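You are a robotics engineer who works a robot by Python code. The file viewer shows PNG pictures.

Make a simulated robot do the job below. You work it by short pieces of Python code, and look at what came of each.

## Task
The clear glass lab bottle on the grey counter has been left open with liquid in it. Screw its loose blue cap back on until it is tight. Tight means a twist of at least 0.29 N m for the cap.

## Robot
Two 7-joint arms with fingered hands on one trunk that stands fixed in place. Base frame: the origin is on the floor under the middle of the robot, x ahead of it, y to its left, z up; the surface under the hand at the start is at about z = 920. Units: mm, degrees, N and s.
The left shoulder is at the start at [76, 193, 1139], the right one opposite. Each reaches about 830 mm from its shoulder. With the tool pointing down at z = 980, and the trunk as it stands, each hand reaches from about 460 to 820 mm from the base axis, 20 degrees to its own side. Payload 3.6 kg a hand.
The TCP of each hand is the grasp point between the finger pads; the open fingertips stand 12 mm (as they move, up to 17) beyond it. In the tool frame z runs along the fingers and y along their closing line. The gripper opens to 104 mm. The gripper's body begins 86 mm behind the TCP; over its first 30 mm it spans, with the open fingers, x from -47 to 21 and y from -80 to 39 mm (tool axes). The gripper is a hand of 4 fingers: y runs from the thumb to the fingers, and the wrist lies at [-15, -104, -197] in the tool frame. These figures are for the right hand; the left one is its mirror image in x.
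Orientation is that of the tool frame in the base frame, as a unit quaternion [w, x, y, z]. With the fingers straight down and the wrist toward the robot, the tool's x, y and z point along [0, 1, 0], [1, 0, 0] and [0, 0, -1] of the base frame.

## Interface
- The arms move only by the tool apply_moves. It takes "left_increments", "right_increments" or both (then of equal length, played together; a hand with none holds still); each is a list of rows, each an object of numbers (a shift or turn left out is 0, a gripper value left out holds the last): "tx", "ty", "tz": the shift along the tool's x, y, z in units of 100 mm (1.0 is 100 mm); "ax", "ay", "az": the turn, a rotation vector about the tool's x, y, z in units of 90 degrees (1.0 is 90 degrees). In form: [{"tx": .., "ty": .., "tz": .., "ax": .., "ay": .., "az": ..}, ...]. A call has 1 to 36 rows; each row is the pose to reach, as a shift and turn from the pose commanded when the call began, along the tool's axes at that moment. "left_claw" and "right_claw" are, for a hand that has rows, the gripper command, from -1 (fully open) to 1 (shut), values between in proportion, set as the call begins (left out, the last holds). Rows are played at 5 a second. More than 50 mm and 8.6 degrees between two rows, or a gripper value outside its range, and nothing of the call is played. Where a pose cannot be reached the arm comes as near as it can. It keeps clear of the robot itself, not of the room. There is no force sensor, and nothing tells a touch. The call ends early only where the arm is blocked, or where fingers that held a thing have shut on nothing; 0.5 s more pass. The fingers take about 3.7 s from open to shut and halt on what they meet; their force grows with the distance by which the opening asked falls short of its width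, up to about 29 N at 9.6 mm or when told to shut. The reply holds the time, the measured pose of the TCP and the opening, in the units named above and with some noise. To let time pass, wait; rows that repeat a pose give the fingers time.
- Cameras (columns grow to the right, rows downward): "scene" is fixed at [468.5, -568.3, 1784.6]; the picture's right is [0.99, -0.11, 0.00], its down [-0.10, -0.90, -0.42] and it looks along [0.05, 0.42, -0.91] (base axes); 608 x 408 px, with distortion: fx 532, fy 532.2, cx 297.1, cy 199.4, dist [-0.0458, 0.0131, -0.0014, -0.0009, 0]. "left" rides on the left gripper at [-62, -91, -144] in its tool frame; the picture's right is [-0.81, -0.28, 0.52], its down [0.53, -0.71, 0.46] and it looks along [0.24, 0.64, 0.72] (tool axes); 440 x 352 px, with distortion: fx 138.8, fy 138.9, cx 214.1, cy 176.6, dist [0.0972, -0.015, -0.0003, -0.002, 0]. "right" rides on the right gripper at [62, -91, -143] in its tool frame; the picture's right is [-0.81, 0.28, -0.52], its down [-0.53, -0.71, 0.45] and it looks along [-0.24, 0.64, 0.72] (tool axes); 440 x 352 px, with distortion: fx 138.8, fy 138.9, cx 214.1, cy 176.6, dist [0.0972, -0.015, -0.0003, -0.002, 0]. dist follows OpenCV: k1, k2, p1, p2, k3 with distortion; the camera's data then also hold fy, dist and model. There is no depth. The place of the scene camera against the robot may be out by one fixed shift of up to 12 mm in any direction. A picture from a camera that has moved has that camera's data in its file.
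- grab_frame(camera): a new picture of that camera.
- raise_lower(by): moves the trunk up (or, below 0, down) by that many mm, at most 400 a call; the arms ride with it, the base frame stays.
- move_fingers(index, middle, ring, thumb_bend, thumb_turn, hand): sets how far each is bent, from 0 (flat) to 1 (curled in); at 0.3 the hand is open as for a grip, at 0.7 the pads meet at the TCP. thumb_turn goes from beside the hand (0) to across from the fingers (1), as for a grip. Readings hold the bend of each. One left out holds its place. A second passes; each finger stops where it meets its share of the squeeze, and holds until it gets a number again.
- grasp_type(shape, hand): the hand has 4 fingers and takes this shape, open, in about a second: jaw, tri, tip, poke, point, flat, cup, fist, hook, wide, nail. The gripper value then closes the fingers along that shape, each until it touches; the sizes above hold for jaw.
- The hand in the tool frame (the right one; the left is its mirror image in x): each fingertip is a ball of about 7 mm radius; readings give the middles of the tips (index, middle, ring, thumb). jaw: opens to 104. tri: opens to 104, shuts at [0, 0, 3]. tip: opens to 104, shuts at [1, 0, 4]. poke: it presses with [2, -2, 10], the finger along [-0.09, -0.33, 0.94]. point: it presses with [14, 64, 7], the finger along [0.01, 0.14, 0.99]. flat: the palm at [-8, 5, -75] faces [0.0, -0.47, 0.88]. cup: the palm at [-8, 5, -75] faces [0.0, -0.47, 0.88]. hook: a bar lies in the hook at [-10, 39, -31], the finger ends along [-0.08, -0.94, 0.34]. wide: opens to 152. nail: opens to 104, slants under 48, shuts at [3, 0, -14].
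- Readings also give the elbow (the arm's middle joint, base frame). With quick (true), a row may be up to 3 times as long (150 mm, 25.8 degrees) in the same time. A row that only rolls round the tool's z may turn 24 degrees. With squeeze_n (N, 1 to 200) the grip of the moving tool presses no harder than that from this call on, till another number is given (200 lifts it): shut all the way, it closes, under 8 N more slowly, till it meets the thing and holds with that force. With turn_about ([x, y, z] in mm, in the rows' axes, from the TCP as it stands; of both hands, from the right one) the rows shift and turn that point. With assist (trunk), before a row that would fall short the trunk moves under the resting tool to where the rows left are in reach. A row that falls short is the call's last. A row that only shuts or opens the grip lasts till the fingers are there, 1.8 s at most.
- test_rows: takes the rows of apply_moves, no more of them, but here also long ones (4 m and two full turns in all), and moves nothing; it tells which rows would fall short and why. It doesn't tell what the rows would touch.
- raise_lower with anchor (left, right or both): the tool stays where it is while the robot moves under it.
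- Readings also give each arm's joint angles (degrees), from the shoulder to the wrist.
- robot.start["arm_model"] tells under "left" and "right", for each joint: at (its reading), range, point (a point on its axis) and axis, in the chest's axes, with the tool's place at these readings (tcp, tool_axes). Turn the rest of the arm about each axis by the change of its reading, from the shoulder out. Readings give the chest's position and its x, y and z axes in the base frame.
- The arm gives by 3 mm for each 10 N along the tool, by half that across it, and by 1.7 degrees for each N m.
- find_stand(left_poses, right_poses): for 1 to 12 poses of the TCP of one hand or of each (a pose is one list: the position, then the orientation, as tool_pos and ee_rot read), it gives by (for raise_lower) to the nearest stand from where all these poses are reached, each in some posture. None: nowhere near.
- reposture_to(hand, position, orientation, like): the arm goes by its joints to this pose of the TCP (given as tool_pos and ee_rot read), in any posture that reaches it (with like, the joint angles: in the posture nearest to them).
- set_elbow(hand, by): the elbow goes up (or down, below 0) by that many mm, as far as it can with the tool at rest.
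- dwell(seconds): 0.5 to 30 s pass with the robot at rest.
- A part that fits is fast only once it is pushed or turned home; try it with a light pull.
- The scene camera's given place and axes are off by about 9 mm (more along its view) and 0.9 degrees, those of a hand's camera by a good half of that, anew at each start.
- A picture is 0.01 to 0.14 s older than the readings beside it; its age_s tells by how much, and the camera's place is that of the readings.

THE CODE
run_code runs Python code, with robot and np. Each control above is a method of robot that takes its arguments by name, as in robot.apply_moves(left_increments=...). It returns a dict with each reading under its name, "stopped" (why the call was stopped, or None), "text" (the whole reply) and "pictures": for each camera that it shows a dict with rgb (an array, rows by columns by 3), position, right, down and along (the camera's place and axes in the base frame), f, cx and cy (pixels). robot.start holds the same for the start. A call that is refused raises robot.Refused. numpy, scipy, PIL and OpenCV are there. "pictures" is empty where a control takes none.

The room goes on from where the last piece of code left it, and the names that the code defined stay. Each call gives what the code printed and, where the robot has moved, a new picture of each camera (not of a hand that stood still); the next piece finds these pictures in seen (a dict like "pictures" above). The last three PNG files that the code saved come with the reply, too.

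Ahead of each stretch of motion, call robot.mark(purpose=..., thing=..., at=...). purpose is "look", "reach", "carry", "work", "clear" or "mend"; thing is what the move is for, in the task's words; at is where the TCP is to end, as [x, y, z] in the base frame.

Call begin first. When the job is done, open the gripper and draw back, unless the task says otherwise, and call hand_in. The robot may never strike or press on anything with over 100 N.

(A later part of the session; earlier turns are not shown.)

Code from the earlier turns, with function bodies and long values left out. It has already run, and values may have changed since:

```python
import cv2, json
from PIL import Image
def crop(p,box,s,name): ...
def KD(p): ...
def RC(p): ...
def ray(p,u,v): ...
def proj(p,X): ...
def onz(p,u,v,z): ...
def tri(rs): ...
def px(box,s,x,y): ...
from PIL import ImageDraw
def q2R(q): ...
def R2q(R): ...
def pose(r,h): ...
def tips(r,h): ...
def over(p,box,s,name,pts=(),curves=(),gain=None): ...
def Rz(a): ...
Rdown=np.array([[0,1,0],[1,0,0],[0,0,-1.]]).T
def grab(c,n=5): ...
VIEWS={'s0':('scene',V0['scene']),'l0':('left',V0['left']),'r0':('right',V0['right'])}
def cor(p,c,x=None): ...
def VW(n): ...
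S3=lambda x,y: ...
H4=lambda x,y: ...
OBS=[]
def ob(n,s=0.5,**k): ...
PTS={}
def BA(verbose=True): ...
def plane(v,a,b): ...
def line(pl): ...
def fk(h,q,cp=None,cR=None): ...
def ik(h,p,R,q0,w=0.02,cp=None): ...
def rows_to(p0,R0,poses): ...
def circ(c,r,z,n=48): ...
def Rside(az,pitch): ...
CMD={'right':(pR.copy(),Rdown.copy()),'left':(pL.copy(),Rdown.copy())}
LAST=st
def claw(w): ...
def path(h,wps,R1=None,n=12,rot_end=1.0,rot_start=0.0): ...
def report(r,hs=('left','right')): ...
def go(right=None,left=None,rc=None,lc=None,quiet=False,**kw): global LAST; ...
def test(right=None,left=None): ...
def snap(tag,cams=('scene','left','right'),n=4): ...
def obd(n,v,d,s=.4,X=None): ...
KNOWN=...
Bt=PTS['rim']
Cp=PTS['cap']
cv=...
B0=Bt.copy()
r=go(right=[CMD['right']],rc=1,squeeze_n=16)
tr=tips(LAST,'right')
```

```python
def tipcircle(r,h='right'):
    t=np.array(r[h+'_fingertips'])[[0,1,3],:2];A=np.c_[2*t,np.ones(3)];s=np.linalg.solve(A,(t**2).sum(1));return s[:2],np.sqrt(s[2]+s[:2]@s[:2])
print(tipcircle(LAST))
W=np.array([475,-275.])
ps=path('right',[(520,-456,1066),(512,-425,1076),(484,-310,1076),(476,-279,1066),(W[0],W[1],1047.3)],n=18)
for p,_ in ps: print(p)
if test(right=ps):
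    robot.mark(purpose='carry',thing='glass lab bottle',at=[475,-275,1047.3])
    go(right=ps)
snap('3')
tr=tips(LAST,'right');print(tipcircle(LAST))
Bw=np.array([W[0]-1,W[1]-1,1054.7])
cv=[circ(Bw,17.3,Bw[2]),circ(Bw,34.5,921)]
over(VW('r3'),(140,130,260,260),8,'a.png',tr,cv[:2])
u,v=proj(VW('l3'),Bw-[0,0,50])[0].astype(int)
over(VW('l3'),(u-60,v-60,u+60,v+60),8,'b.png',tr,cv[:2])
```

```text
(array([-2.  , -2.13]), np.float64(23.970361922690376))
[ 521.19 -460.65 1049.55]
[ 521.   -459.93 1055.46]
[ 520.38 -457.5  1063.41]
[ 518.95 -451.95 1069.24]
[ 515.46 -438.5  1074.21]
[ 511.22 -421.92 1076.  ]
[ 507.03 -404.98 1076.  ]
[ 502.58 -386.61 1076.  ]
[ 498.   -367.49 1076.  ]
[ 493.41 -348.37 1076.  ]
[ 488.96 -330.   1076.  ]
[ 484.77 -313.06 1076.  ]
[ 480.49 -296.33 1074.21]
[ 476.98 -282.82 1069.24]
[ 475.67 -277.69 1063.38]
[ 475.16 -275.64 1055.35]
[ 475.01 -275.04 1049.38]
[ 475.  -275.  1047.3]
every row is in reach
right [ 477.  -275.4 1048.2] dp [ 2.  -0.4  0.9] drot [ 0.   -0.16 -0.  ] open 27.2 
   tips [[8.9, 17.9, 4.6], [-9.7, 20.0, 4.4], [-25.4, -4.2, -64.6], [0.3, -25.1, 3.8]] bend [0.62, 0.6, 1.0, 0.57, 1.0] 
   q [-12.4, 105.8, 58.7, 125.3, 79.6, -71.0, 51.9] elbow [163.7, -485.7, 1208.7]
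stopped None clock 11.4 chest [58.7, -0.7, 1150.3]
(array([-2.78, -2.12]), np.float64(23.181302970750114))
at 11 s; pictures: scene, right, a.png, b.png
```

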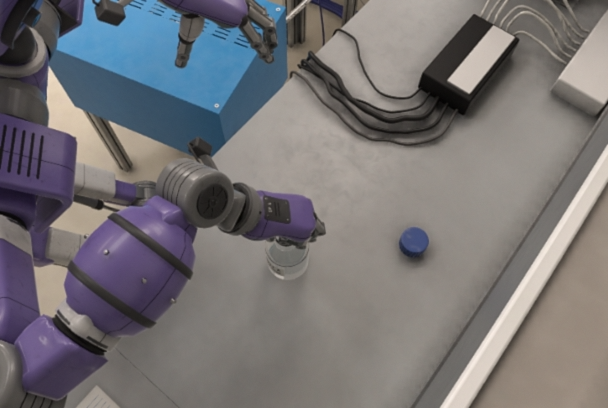

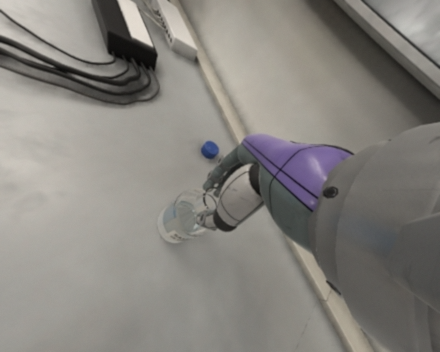

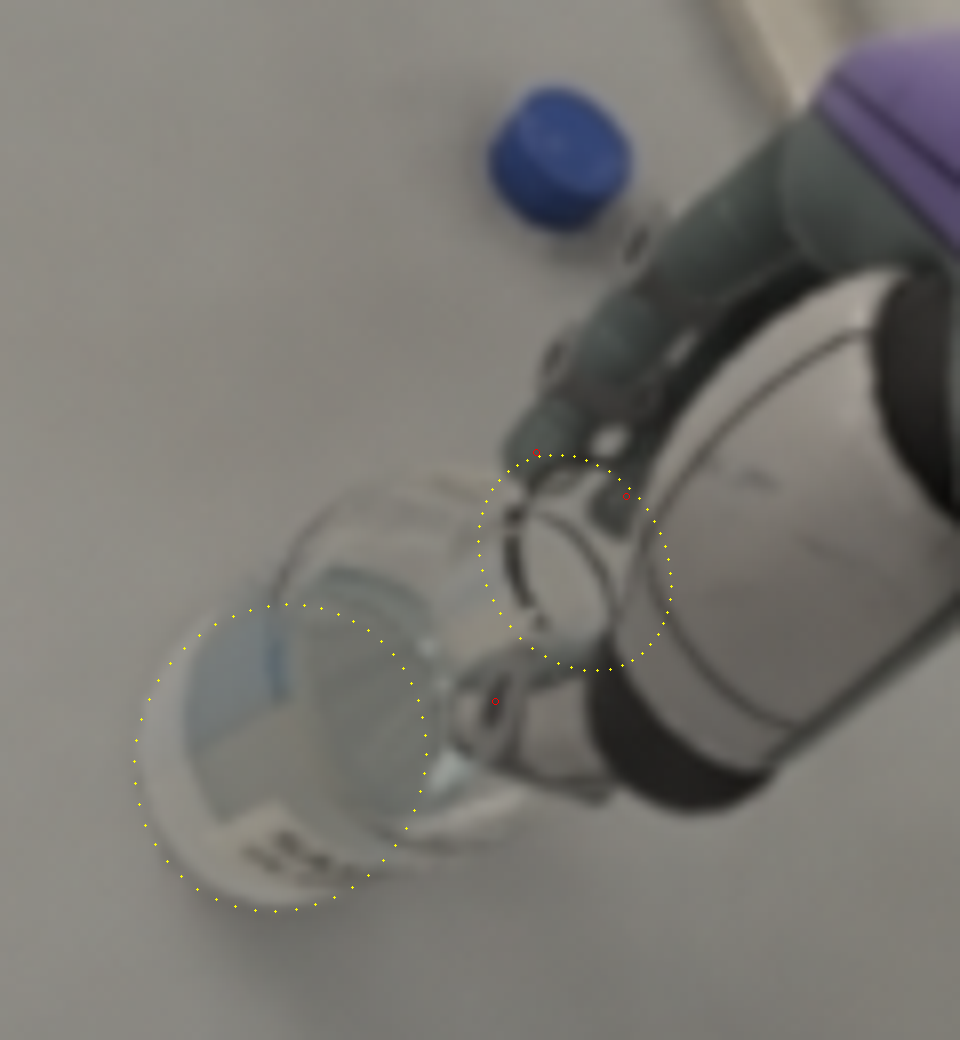

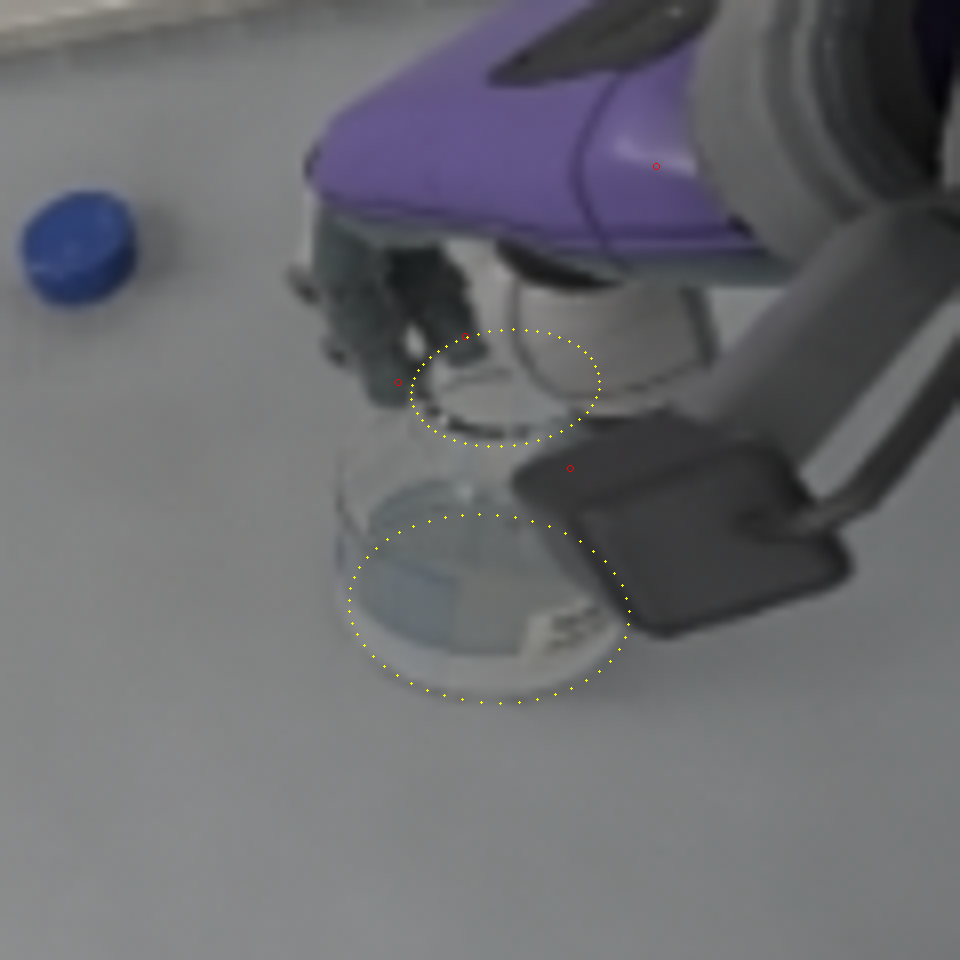

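```python
robot.mark(purpose='clear',thing='glass lab bottle',at=[476,-275,1085])
go(right=[CMD['right']],rc=claw(72))
ps=path('right',[(477,-275,1078),(505,-274,1096),(590,-271,1088),(675,-268,1020),(693,-267,978)],n=16)
if LAST['right_opening']>60 and test(right=ps):
    robot.mark(purpose='reach',thing='blue cap',at=[693,-267,938])
    go(right=ps)
snap('4')
tr=tips(LAST,'right')
cvc=[circ(Cp,23.5,Cp[2]-12),circ(Cp,23.5,Cp[2]+12)]
Bw=np.array([476,-277,1054.7]);cv=[circ(Bw,17.3,Bw[2]),circ(Bw,34.5,920)]
over(VW('r4'),(150,150,250,260),9,'a.png',tr,cvc)
over(VW('l4'),(u-70,v-60,u+50,v+50),8,'b.png',tr,cv+cvc)
```

```text
right [ 475.3 -276.4 1047.3] dp [ 0.3 -1.4  0. ] drot [-0.08 -0.08 -0.  ] open 72.5 
   tips [[7.9, 42.8, 4.8], [-8.5, 43.1, 3.6], [-25.4, -6.8, -55.9], [-0.7, -44.1, 2.9]] bend [0.42, 0.43, 0.95, 0.43, 0.99] 
   q [-12.5, 105.8, 58.6, 125.3, 79.5, -70.9, 52.0] elbow [163.7, -485.7, 1208.7]
stopped None clock 12.8 chest [58.6, -0.6, 1150.3]
every row is in reach
right [ 693.5 -267.2  977.7] dp [ 0.5 -0.2 -0.3] drot [-0.16 -0.   -0.  ] open 72.9 
   tips [[7.9, 42.8, 4.8], [-8.0, 43.3, 4.3], [-25.4, -6.8, -55.9], [-0.7, -44.1, 2.9]] bend [0.42, 0.42, 0.95, 0.42, 0.99] 
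   q [-40.4, 139.0, 62.2, 71.1, 88.8, -48.6, 33.9] elbow [321.3, -376.9, 1213.7]
stopped None clock 16.3 chest [58.4, -0.3, 1149.1]
at 16 s; pictures: scene, right, a.png, b.png
```

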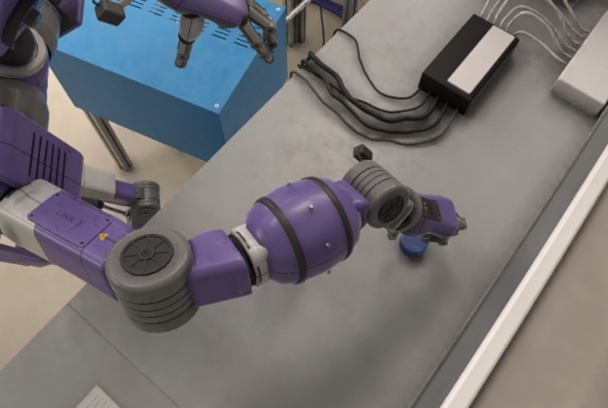

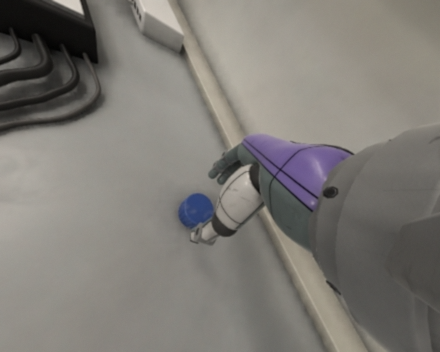

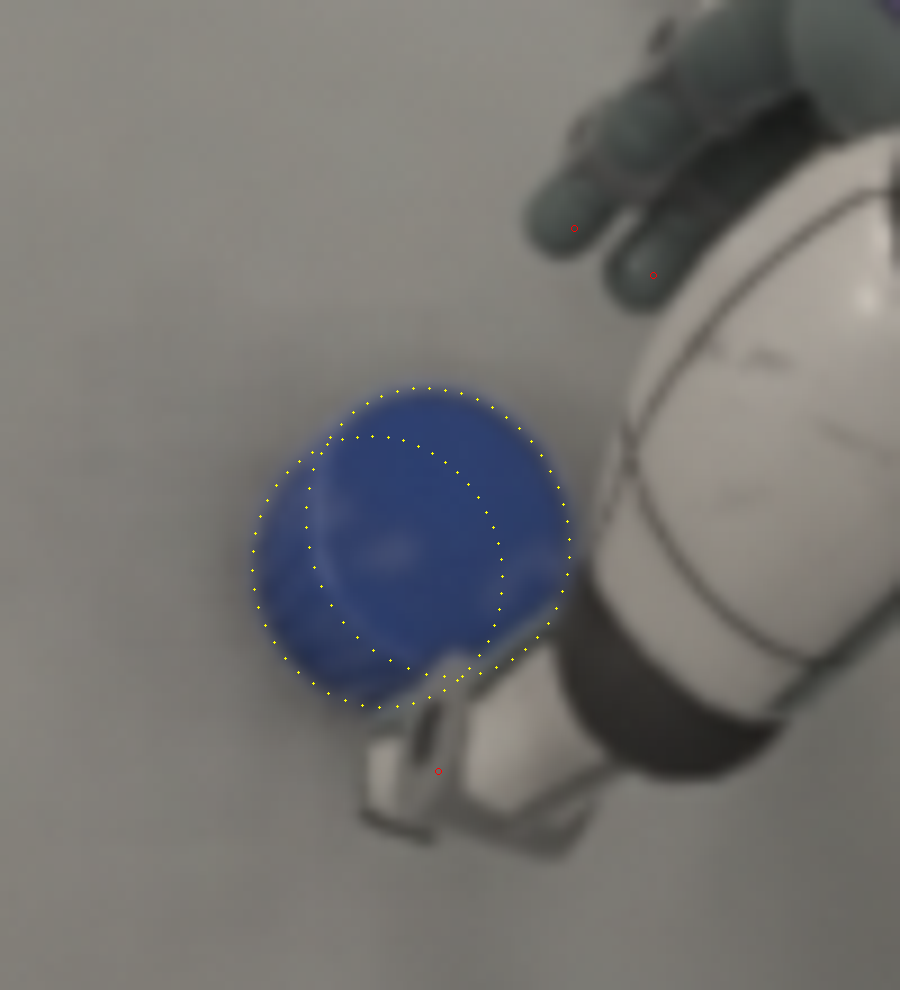

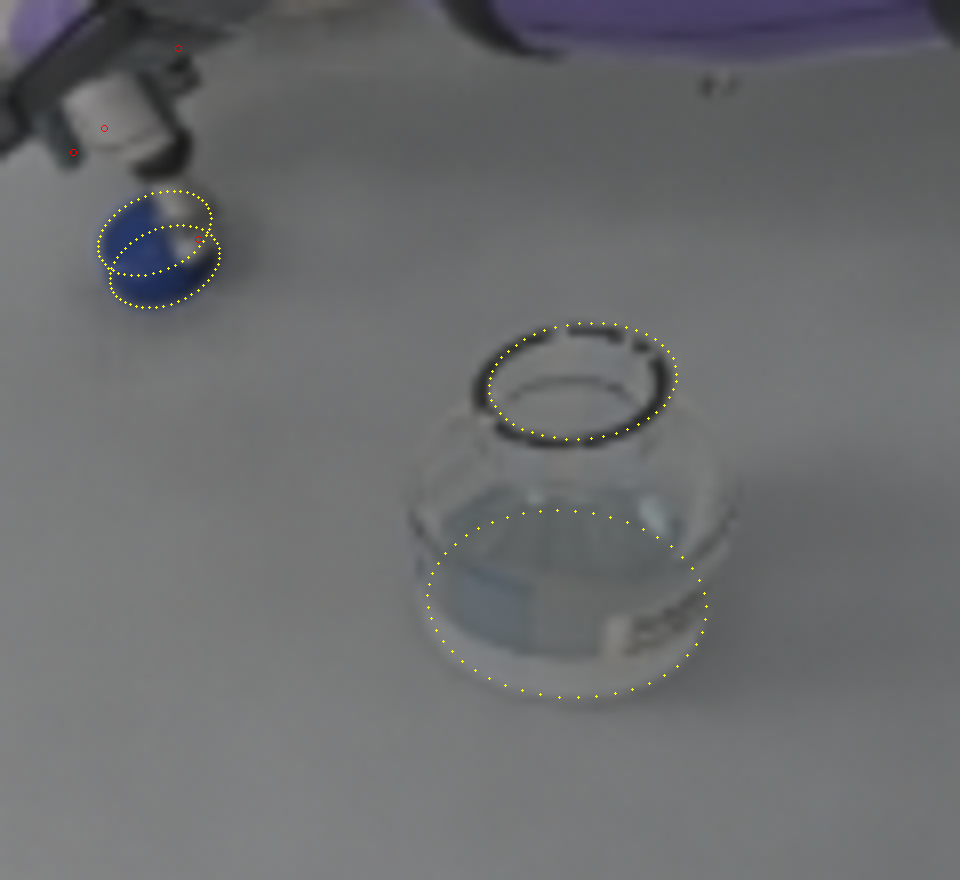

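```python
robot.mark(purpose='reach',thing='blue cap',at=[694,-267,937])
go(right=path('right',[(694,-267,937)],n=5))
go(right=[CMD['right']],rc=1,squeeze_n=18)
print(tipcircle(LAST))
snap('5');R5=LAST
tr=tips(LAST,'right')
over(VW('r5'),(160,150,250,250),10,'a.png',tr,cvc)
over(VW('s5'),(370,200,470,280),10,'b.png',tr,cvc)
```

```text
right [ 694.4 -268.7  937.3] dp [ 0.4 -1.7  0.3] drot [-0.16 -0.   -0.  ] open 72.9 
   tips [[7.9, 42.8, 4.8], [-8.0, 43.3, 4.3], [-25.4, -6.8, -55.9], [-0.7, -44.1, 2.9]] bend [0.42, 0.42, 0.95, 0.42, 0.99] 
   q [-44.0, 139.3, 60.4, 71.0, 86.4, -44.0, 36.2] elbow [322.4, -375.6, 1197.5]
stopped None clock 17.6 chest [58.4, -0.2, 1149.1]
right [ 694.4 -268.6  937.7] dp [ 0.4 -1.6  0.7] drot [-0.08 -0.08 -0.  ] open 38.2 
   tips [[8.8, 22.6, 3.3], [-9.2, 23.9, 3.1], [-25.0, -7.2, -60.7], [0.3, -31.0, 2.7]] bend [0.58, 0.58, 0.99, 0.55, 1.0] 
   q [-44.0, 139.3, 60.4, 71.0, 86.4, -44.0, 36.2] elbow [322.4, -375.6, 1197.5]
stopped None clock 19.9 chest [58.3, -0.2, 1149.1]
(array([-2.11, -3.14]), np.float64(27.95930215828464))
at 20 s; pictures: scene, right, a.png, b.png
```

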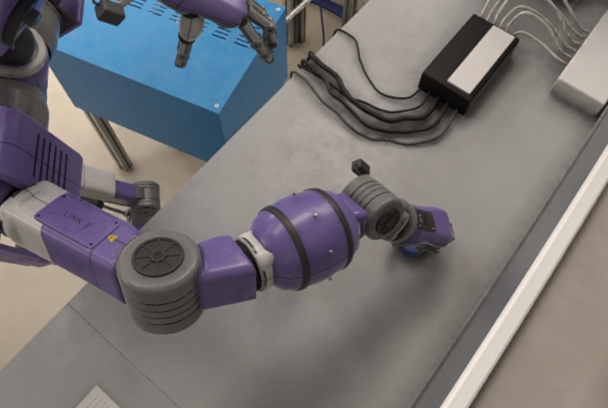

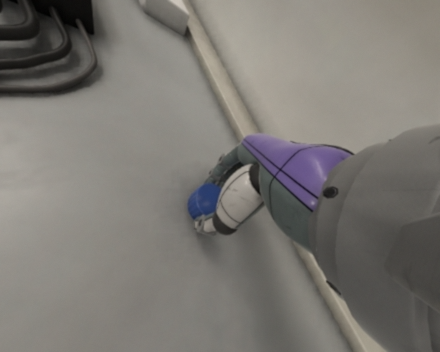

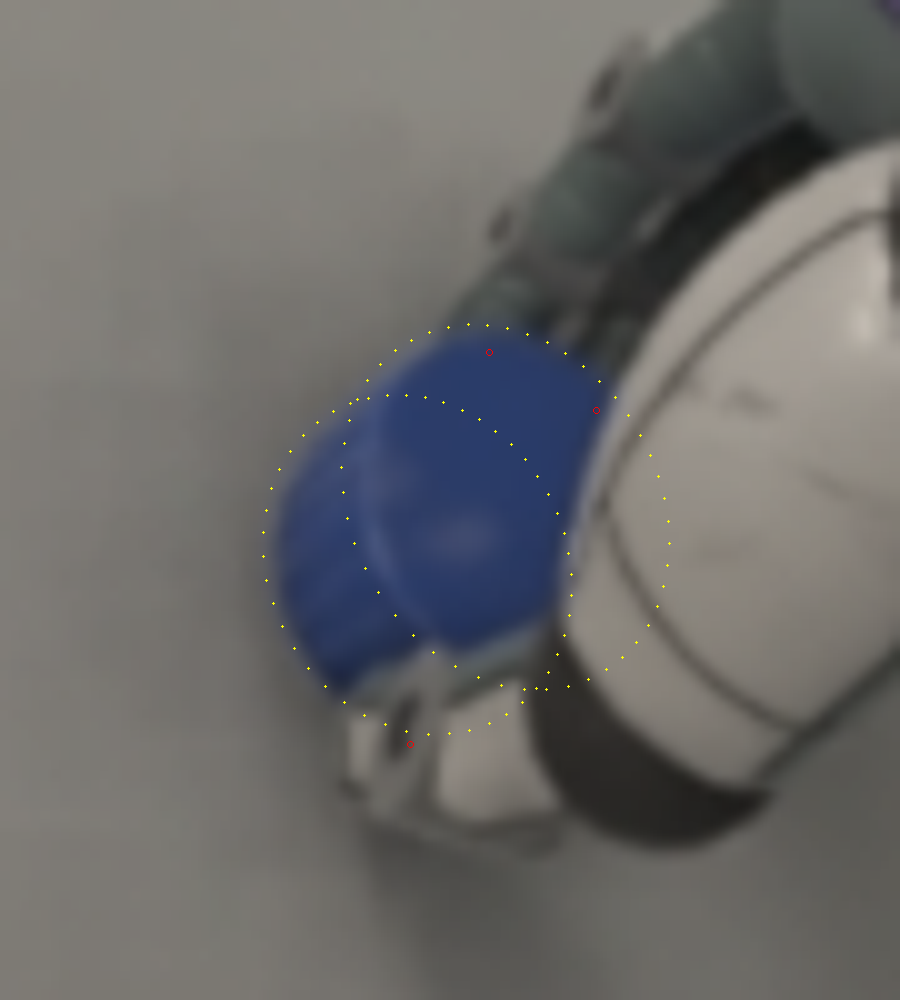

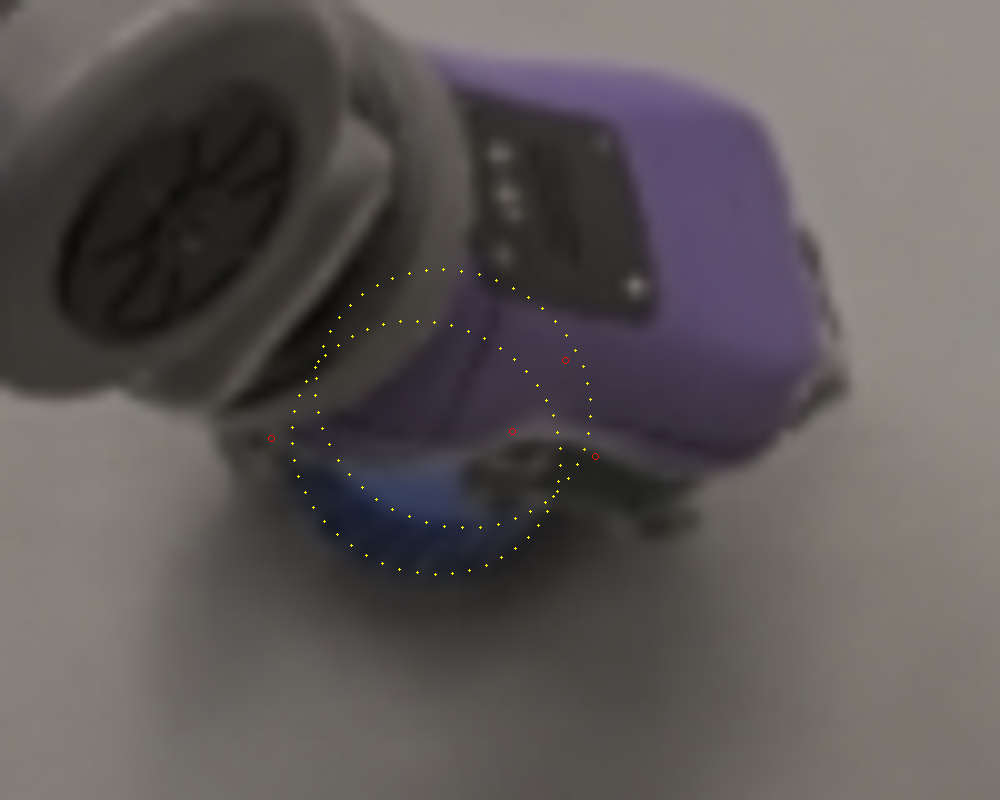

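```python
RLg=Rside(-95,20);Bw=np.array([476,-275.5,1054.7]);gL=np.array([Bw[0],Bw[1],972.])
pre=gL-RLg[:,2]*70
ps=path('left',[(455,-105,1100),gL-RLg[:,2]*125+[0,0,8],pre],RLg,n=16,rot_end=.92)
if test(left=ps+[(gL,RLg)]):
    robot.mark(purpose='reach',thing='glass lab bottle',at=gL.tolist())
    robot.grasp_type(shape='tri',hand='left')
    go(left=ps,lc=-1)
snap('6',('left',))
tl=tips(LAST,'left')
cv=[circ(Bw,17.3,Bw[2]),circ(Bw,34.5,920)]
over(VW('l6'),(170,110,290,250),8,'a.png',tl,cv)
```

```text
every row is in reach
left [ 482.  -209.5  993.7] dp [ 0.27  0.47 -2.24] drot [0.01 0.11 0.07] open 102.1 
   tips [[-8.5, 58.7, 2.6], [8.7, 59.1, 4.4], [25.0, -7.0, -55.5], [0.6, -60.4, 1.7]] bend [0.31, 0.3, 0.95, 0.3, 0.97] 
   q [86.2, 18.1, -70.7, 110.8, 21.6, -41.9, 117.3] elbow [332.7, 265.2, 976.9]
stopped None clock 24.4 chest [58.3, -0.2, 1149.3]
at 24 s; pictures: scene, left, a.png
```

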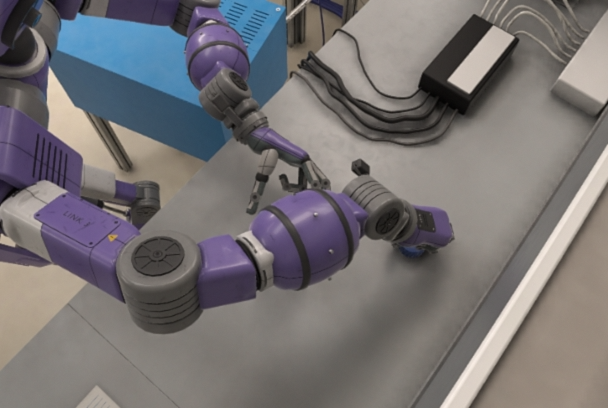

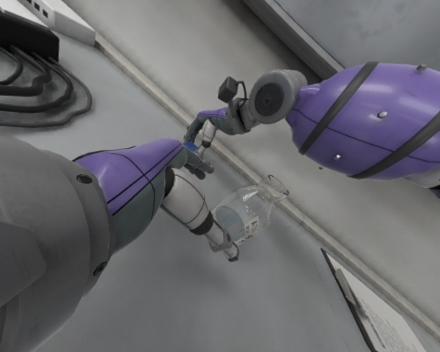

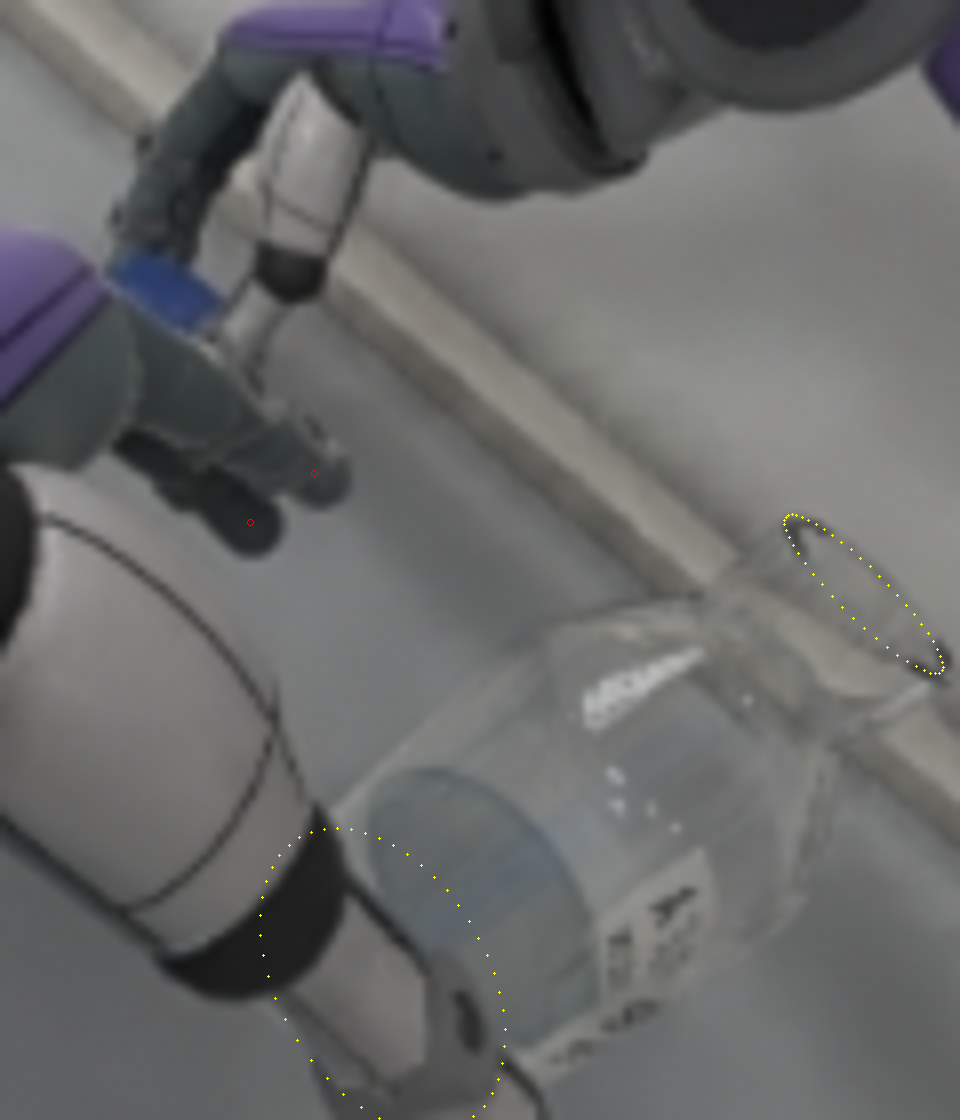

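```python
gL=np.array([476,-275,972.])
go(left=path('left',[gL],n=6))
snap('7',('left',));L7=LAST
go(left=[CMD['left']],lc=1,squeeze_n=200)
snap('8',('left',));L8=LAST
tl=tips(LAST,'left')
over(VW('l7'),(170,110,330,270),6,'a.png',tips(L7,'left'),cv)
over(VW('l8'),(170,110,330,270),6,'b.png',tl,cv)
```

```text
left [ 476.2 -273.6  971.3] dp [ 0.2  1.4 -0.7] drot [0.01 0.11 0.07] open 102.1 
   tips [[-8.5, 58.7, 2.6], [8.7, 59.1, 4.4], [25.0, -7.0, -55.5], [0.6, -60.4, 1.7]] bend [0.31, 0.3, 0.95, 0.3, 0.97] 
   q [83.5, 6.7, -72.7, 101.0, 14.1, -41.9, 118.5] elbow [332.6, 201.4, 958.7]
stopped None clock 26.1 chest [58.3, -0.2, 1149.2]
left [ 475.8 -274.   971.1] dp [-0.2  1.  -0.9] drot [0.01 0.11 0.07] open 57.9 
   tips [[-9.1, 37.3, 4.0], [8.7, 38.0, 4.1], [24.4, -6.3, -60.2], [0.6, -38.9, 3.1]] bend [0.47, 0.46, 0.98, 0.49, 0.99] 
   q [83.4, 6.6, -72.7, 101.0, 14.0, -41.9, 118.5] elbow [330.5, 202.1, 959.9]
stopped None clock 28.2 chest [58.3, -0.2, 1149.2]
at 28 s; pictures: scene, left, a.png, b.png
```

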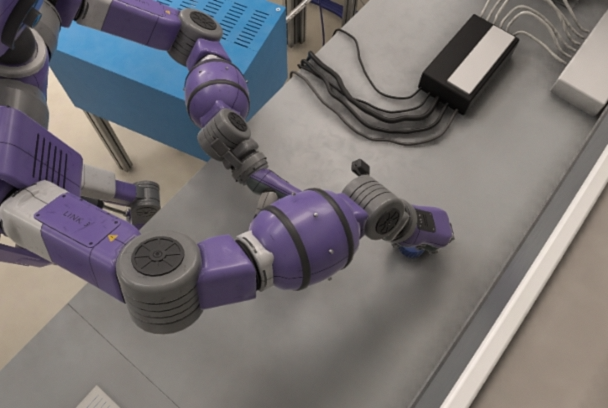

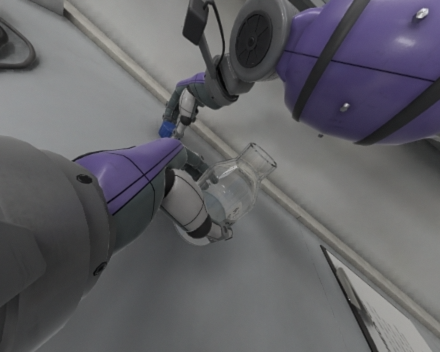

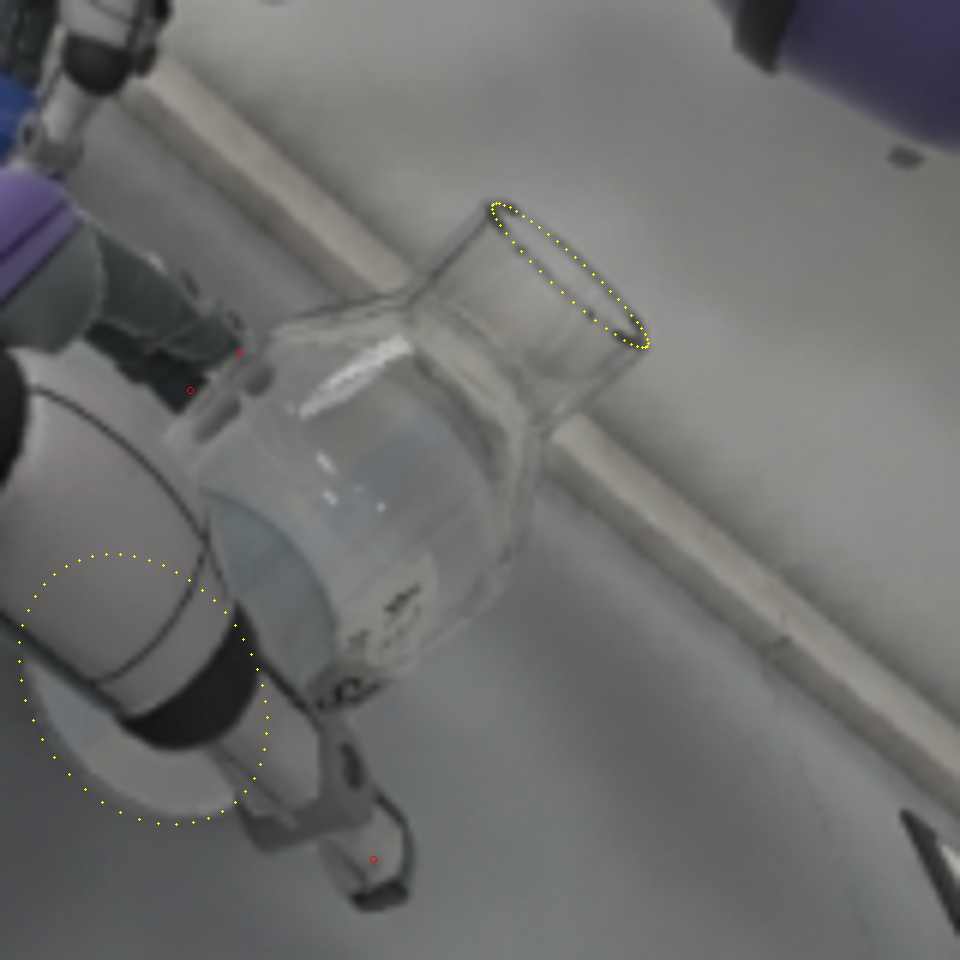

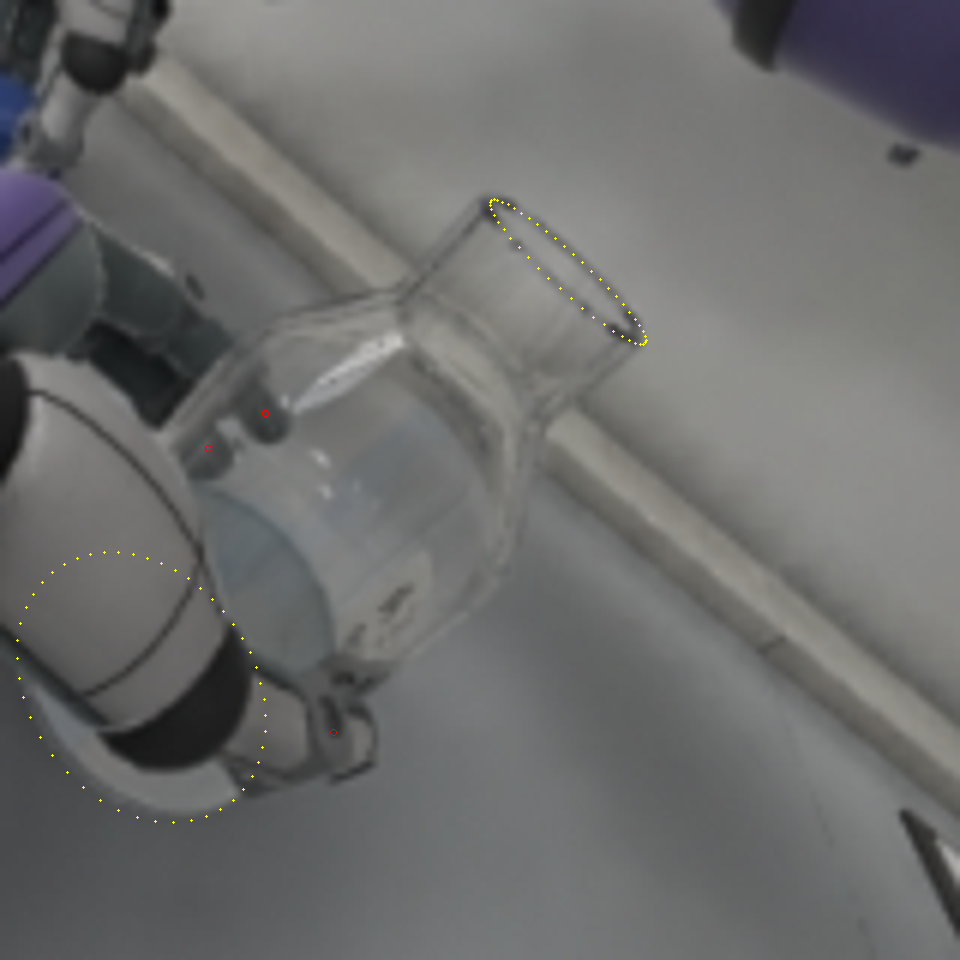

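```python
for y0 in (179,165,150):
    ps=path('right',[(690,-267,975),(640,-269,1055),(550,-273,1092),(476,-275,1095)],Rz(y0)@Rdown,n=12,rot_start=.06)
    ps2=ps+[((476,-275,1052),Rz(a)@Rdown) for a in np.arange(y0,-150,-15)]
    print(y0,len(ps),[(i+13,int(a)) for i,a in enumerate(np.arange(y0,-150,-15))][-8:]);test(right=ps2)
```

```text
179 12 [(27, -31), (28, -46), (29, -61), (30, -76), (31, -91), (32, -106), (33, -121), (34, -136)]
right hand would fall short: row 7, 8, 9, 10, 11, 12 (row 7: joint 2 at its end (1 is at the shoulder); short by 40.0 mm and 25.0 degrees; another posture of the arm reaches the last pose; with assist the robot looks for a place from which the rows are in reach)
165 12 [(26, -30), (27, -45), (28, -60), (29, -75), (30, -90), (31, -105), (32, -120), (33, -135)]
right hand would fall short: row 10, 11, 12 (row 10: joint 2, 6 at its end (1 is at the shoulder); short by 22.0 mm and 14.0 degrees; another posture of the arm reaches the last pose; with assist the robot looks for a place from which the rows are in reach)
150 12 [(25, -30), (26, -45), (27, -60), (28, -75), (29, -90), (30, -105), (31, -120), (32, -135)]
every row is in reach
at 28 s; pictures: scene
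```

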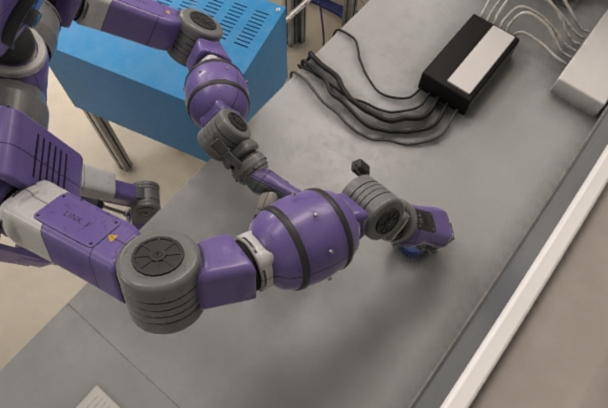

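```python
def trap(n,k=2):
    v=np.ones(n)
    for i in range(k): v[i]=v[-1-i]=(i+1)/(k+1)
    return np.cumsum(v)/v.sum()
Y0=145
cT=np.array([-0.7,-2.0,0])  # cap centre in the tool frame
RY=Rz(Y0)@Rdown
hov=np.array([476.5,-275.2,1084])-RY@cT
n=21
pp=path('right',[(690,-267,975),(635,-269,1055),(545,-273,1088),hov],n=n)
ya=np.r_[0,Y0*trap(n-1)]
ps=[(p,Rz(a)@Rdown) for (p,_),a in zip(pp,ya)]
if test(right=ps):
    robot.mark(purpose='carry',thing='blue cap',at=[float(hov[0]),float(hov[1]),1055])
    r=go(right=ps);print(r['text'][-330:])
    snap('9');R9=LAST
    p,R=pose(LAST,'right');c=p+R@cT
    cvc=[circ(c,23,c[2]-18.5),circ(c,23,c[2]+5.5)]
    over(VW('l9'),(230,110,320,200),11,'a.png',tips(LAST,'right'),cv[:1]+cvc)
    over(VW('r9'),(150,150,250,260),9,'b.png',tips(LAST,'right'),cv+cvc)
    over(VW('s9'),(245,195,345,295),9,'c.png',tips(LAST,'right'),cv+cvc)
```

```text
every row is in reach
right [ 474.3 -274.2 1084.7] dp [-0.16  0.43  0.7 ] drot [-0.05  0.1   0.18] open 36.7 
   tips [[7.3, 21.9, 4.4], [-8.8, 23.6, 3.8], [-24.5, -3.6, -65.8], [0.3, -31.0, 2.7]] bend [0.58, 0.58, 1.0, 0.55, 1.0] 
   q [-32.2, 134.8, 69.3, 68.0, 141.0, -115.7, -115.1] elbow [292.2, -394.2, 1239.3]
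stopped None clock 32.8 chest [58.4, -0.2, 1148.7]
right_joint angles: [-32.2, 134.8, 69.3, 68.0, 141.0, -115.7, -115.1]
right_elbow: [292.2, -394.2, 1239.3]
right joints allow a turn about the tool's z of: [270.0, -20.0]
trunk travel left (down, up): [-373.0, 163.0]
chest position: [58.4, -0.2, 1148.7]
chest axes: [[0.8638, 0.0, -0.5038], [0.0, 1.0, 0.0], [0.5038, 0.0, 0.8638]]
at 33 s; pictures: scene, right, a.png, b.png, c.png
```

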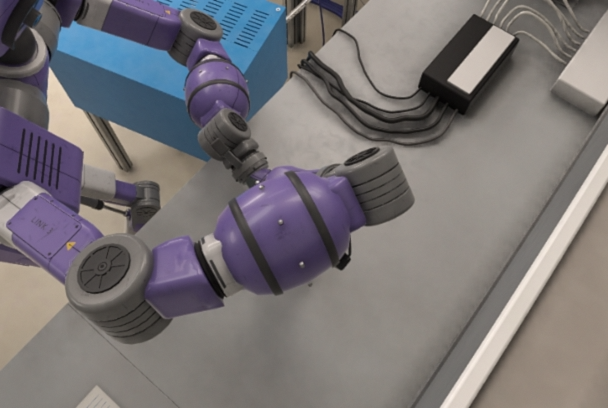

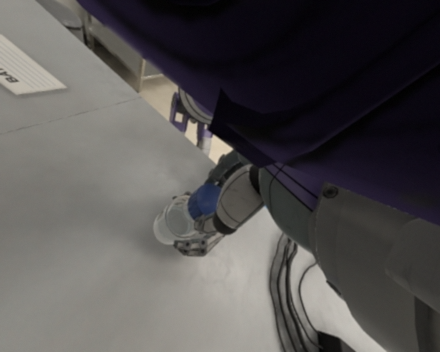

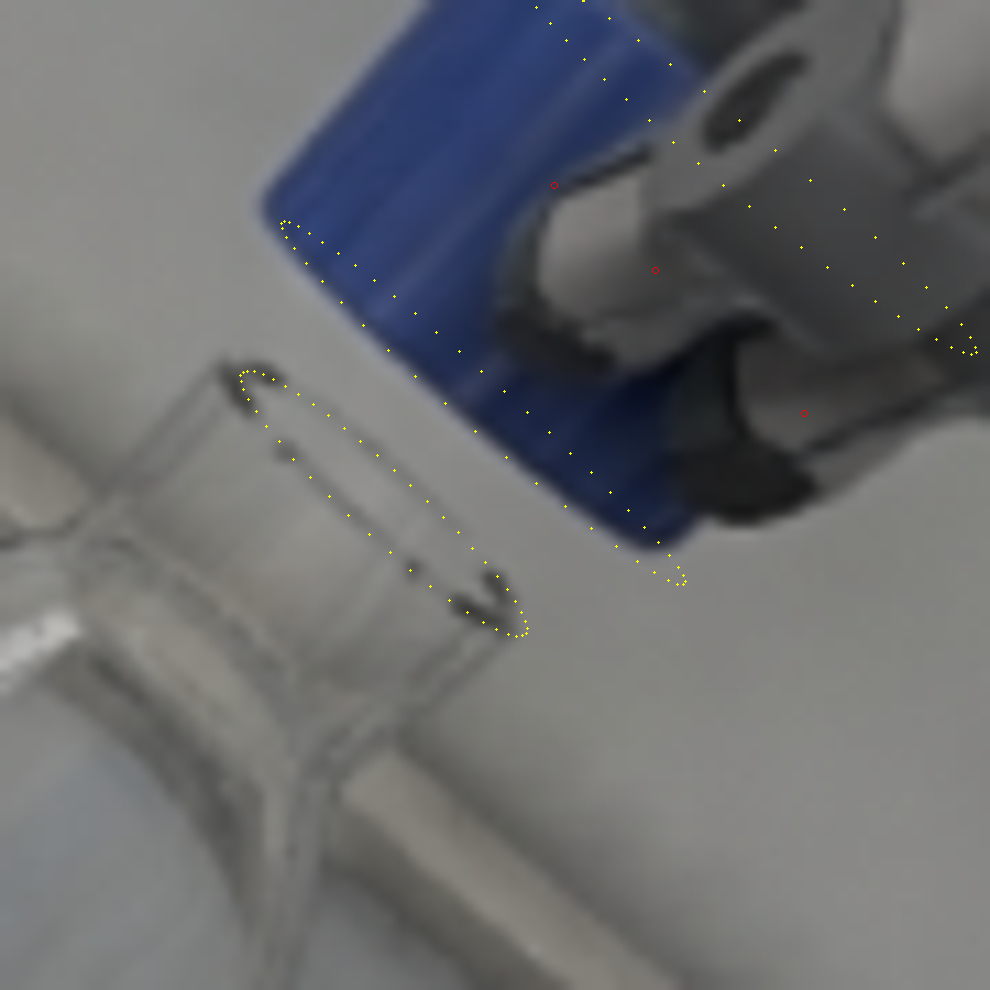

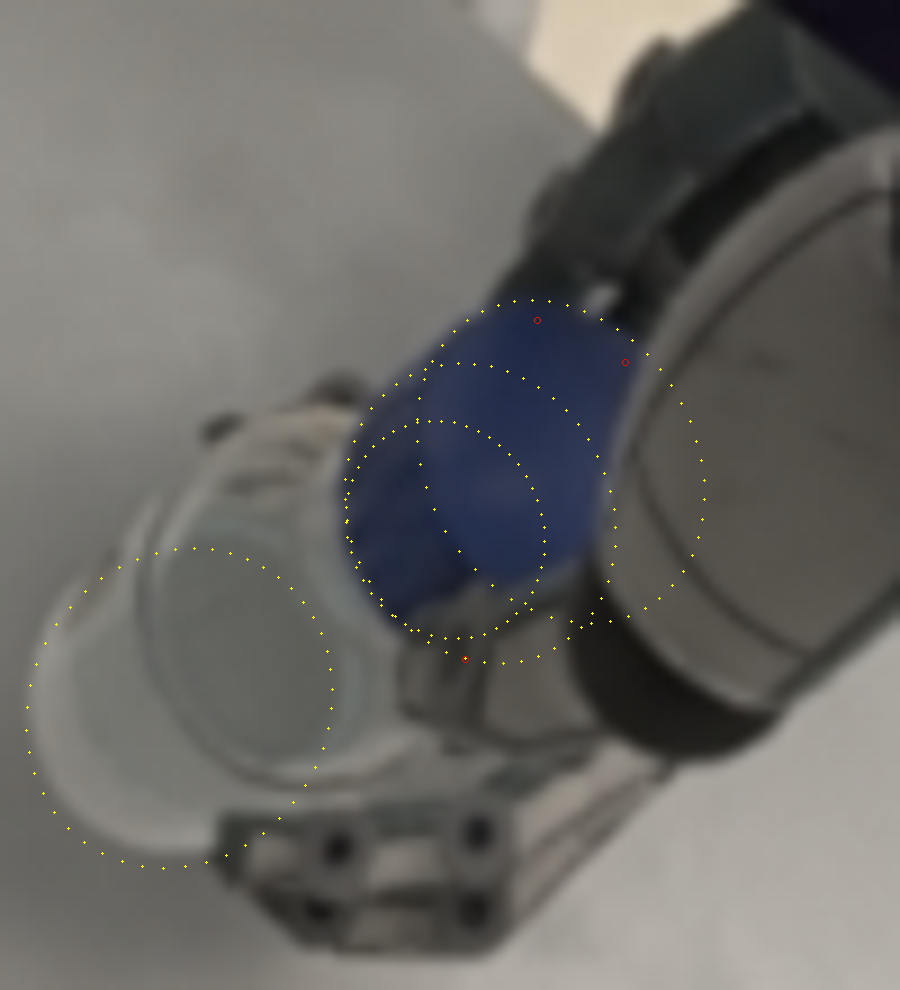

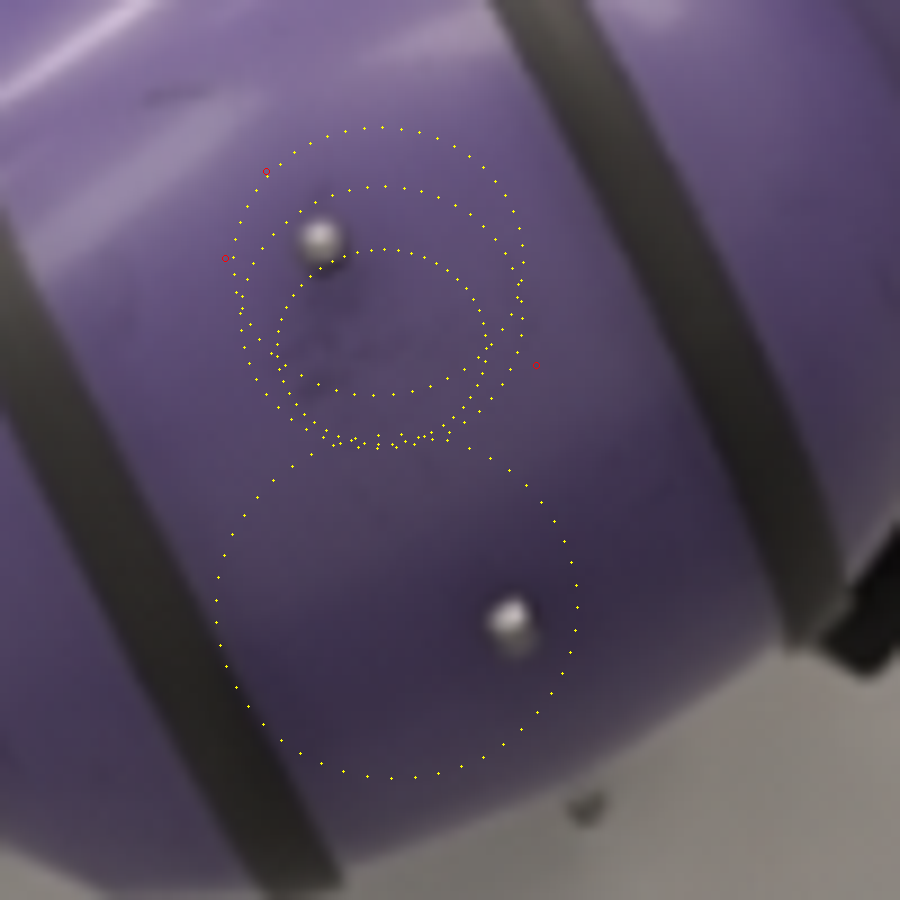

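```python
def rect(p,O,e1,e2,r1,r2,s=8,gain=True):
    a=np.arange(r1[0],r1[1],1/s);b=np.arange(r2[1],r2[0],-1/s)
    A_,B_=np.meshgrid(a,b);X=np.array(O)+A_[...,None]*np.array(e1)+B_[...,None]*np.array(e2)
    Xc=(X-p['position'])@RC(p).T;x=Xc[...,0]/Xc[...,2];y=Xc[...,1]/Xc[...,2];k1,k2,p1,p2,_=p['dist'];r=x*x+y*y;g=1+k1*r+k2*r*r
    u=p['f']*(x*g+2*p1*x*y+p2*(r+2*x*x))+p['cx'];v=p['fy']*(y*g+p1*(r+2*y*y)+2*p2*x*y)+p['cy']
    im=cv2.remap(p['rgb'],u.astype(np.float32),v.astype(np.float32),cv2.INTER_CUBIC).astype(float)
    if gain: lo,hi=np.percentile(im,1),np.percentile(im,99.7);im=np.clip((im-lo)/(hi-lo),0,1)*255
    return Image.fromarray(im.astype(np.uint8))
def side(vn,name=None,r1=(-45,45),r2=(995,1100),s=9,pp=None):
    p=dict(VW('l9'));p['rgb']=VIEWS[vn][1]['rgb']
    d=Bw-p['position'];d[2]=0;d/=np.linalg.norm(d);e1=np.array([d[1],-d[0],0])
    im=rect(p,[Bw[0],Bw[1],0],e1,[0,0,1],r1,r2,s);D=ImageDraw.Draw(im)
    for a in range(-40,41,10):
        for b in range(900,1130,10):
            x,y=(a-r1[0])*s,(r2[1]-b)*s;D.ellipse([x-1,y-1,x+1,y+1],fill='red' if a==0 else 'yellow')
            if a==-40:D.text((2,y-5),str(b),fill='yellow')
    if name: im.save(name)
    return im,e1,d
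_,E1,ED=side('l9','a.png');print(E1,ED,VW('l9')['position'])
def top(vn,c,z,rs=(34.5,),s=6,h=55):
    im=rect(VW(vn),[c[0],c[1],z],[1,0,0],[0,1,0],(-h,h),(-h,h),s);D=ImageDraw.Draw(im)
    for r in rs:
        for x,y,_ in circ((0,0),r,0): D.ellipse([(x+h)*s-1,(h-y)*s-1,(x+h)*s+1,(h-y)*s+1],fill='red')
    return im
def tile(ims,name,nc=2):
    w,h=ims[0].size;o=Image.new('RGB',(w*nc,h*((len(ims)+nc-1)//nc)))
    for i,m in enumerate(ims):o.paste(m,(w*(i%nc),h*(i//nc)))
    o.save(name)
tile([top('r1',B0,1003),top('r9',Bw,1003),top('r1',B0,921),top('r9',Bw,921)],'b.png')
```

```text
[-0.84 -0.55  0.  ] [ 0.55 -0.84  0.  ] [ 393.7 -149.5 1078.3]
at 33 s; pictures: a.png, b.png
```

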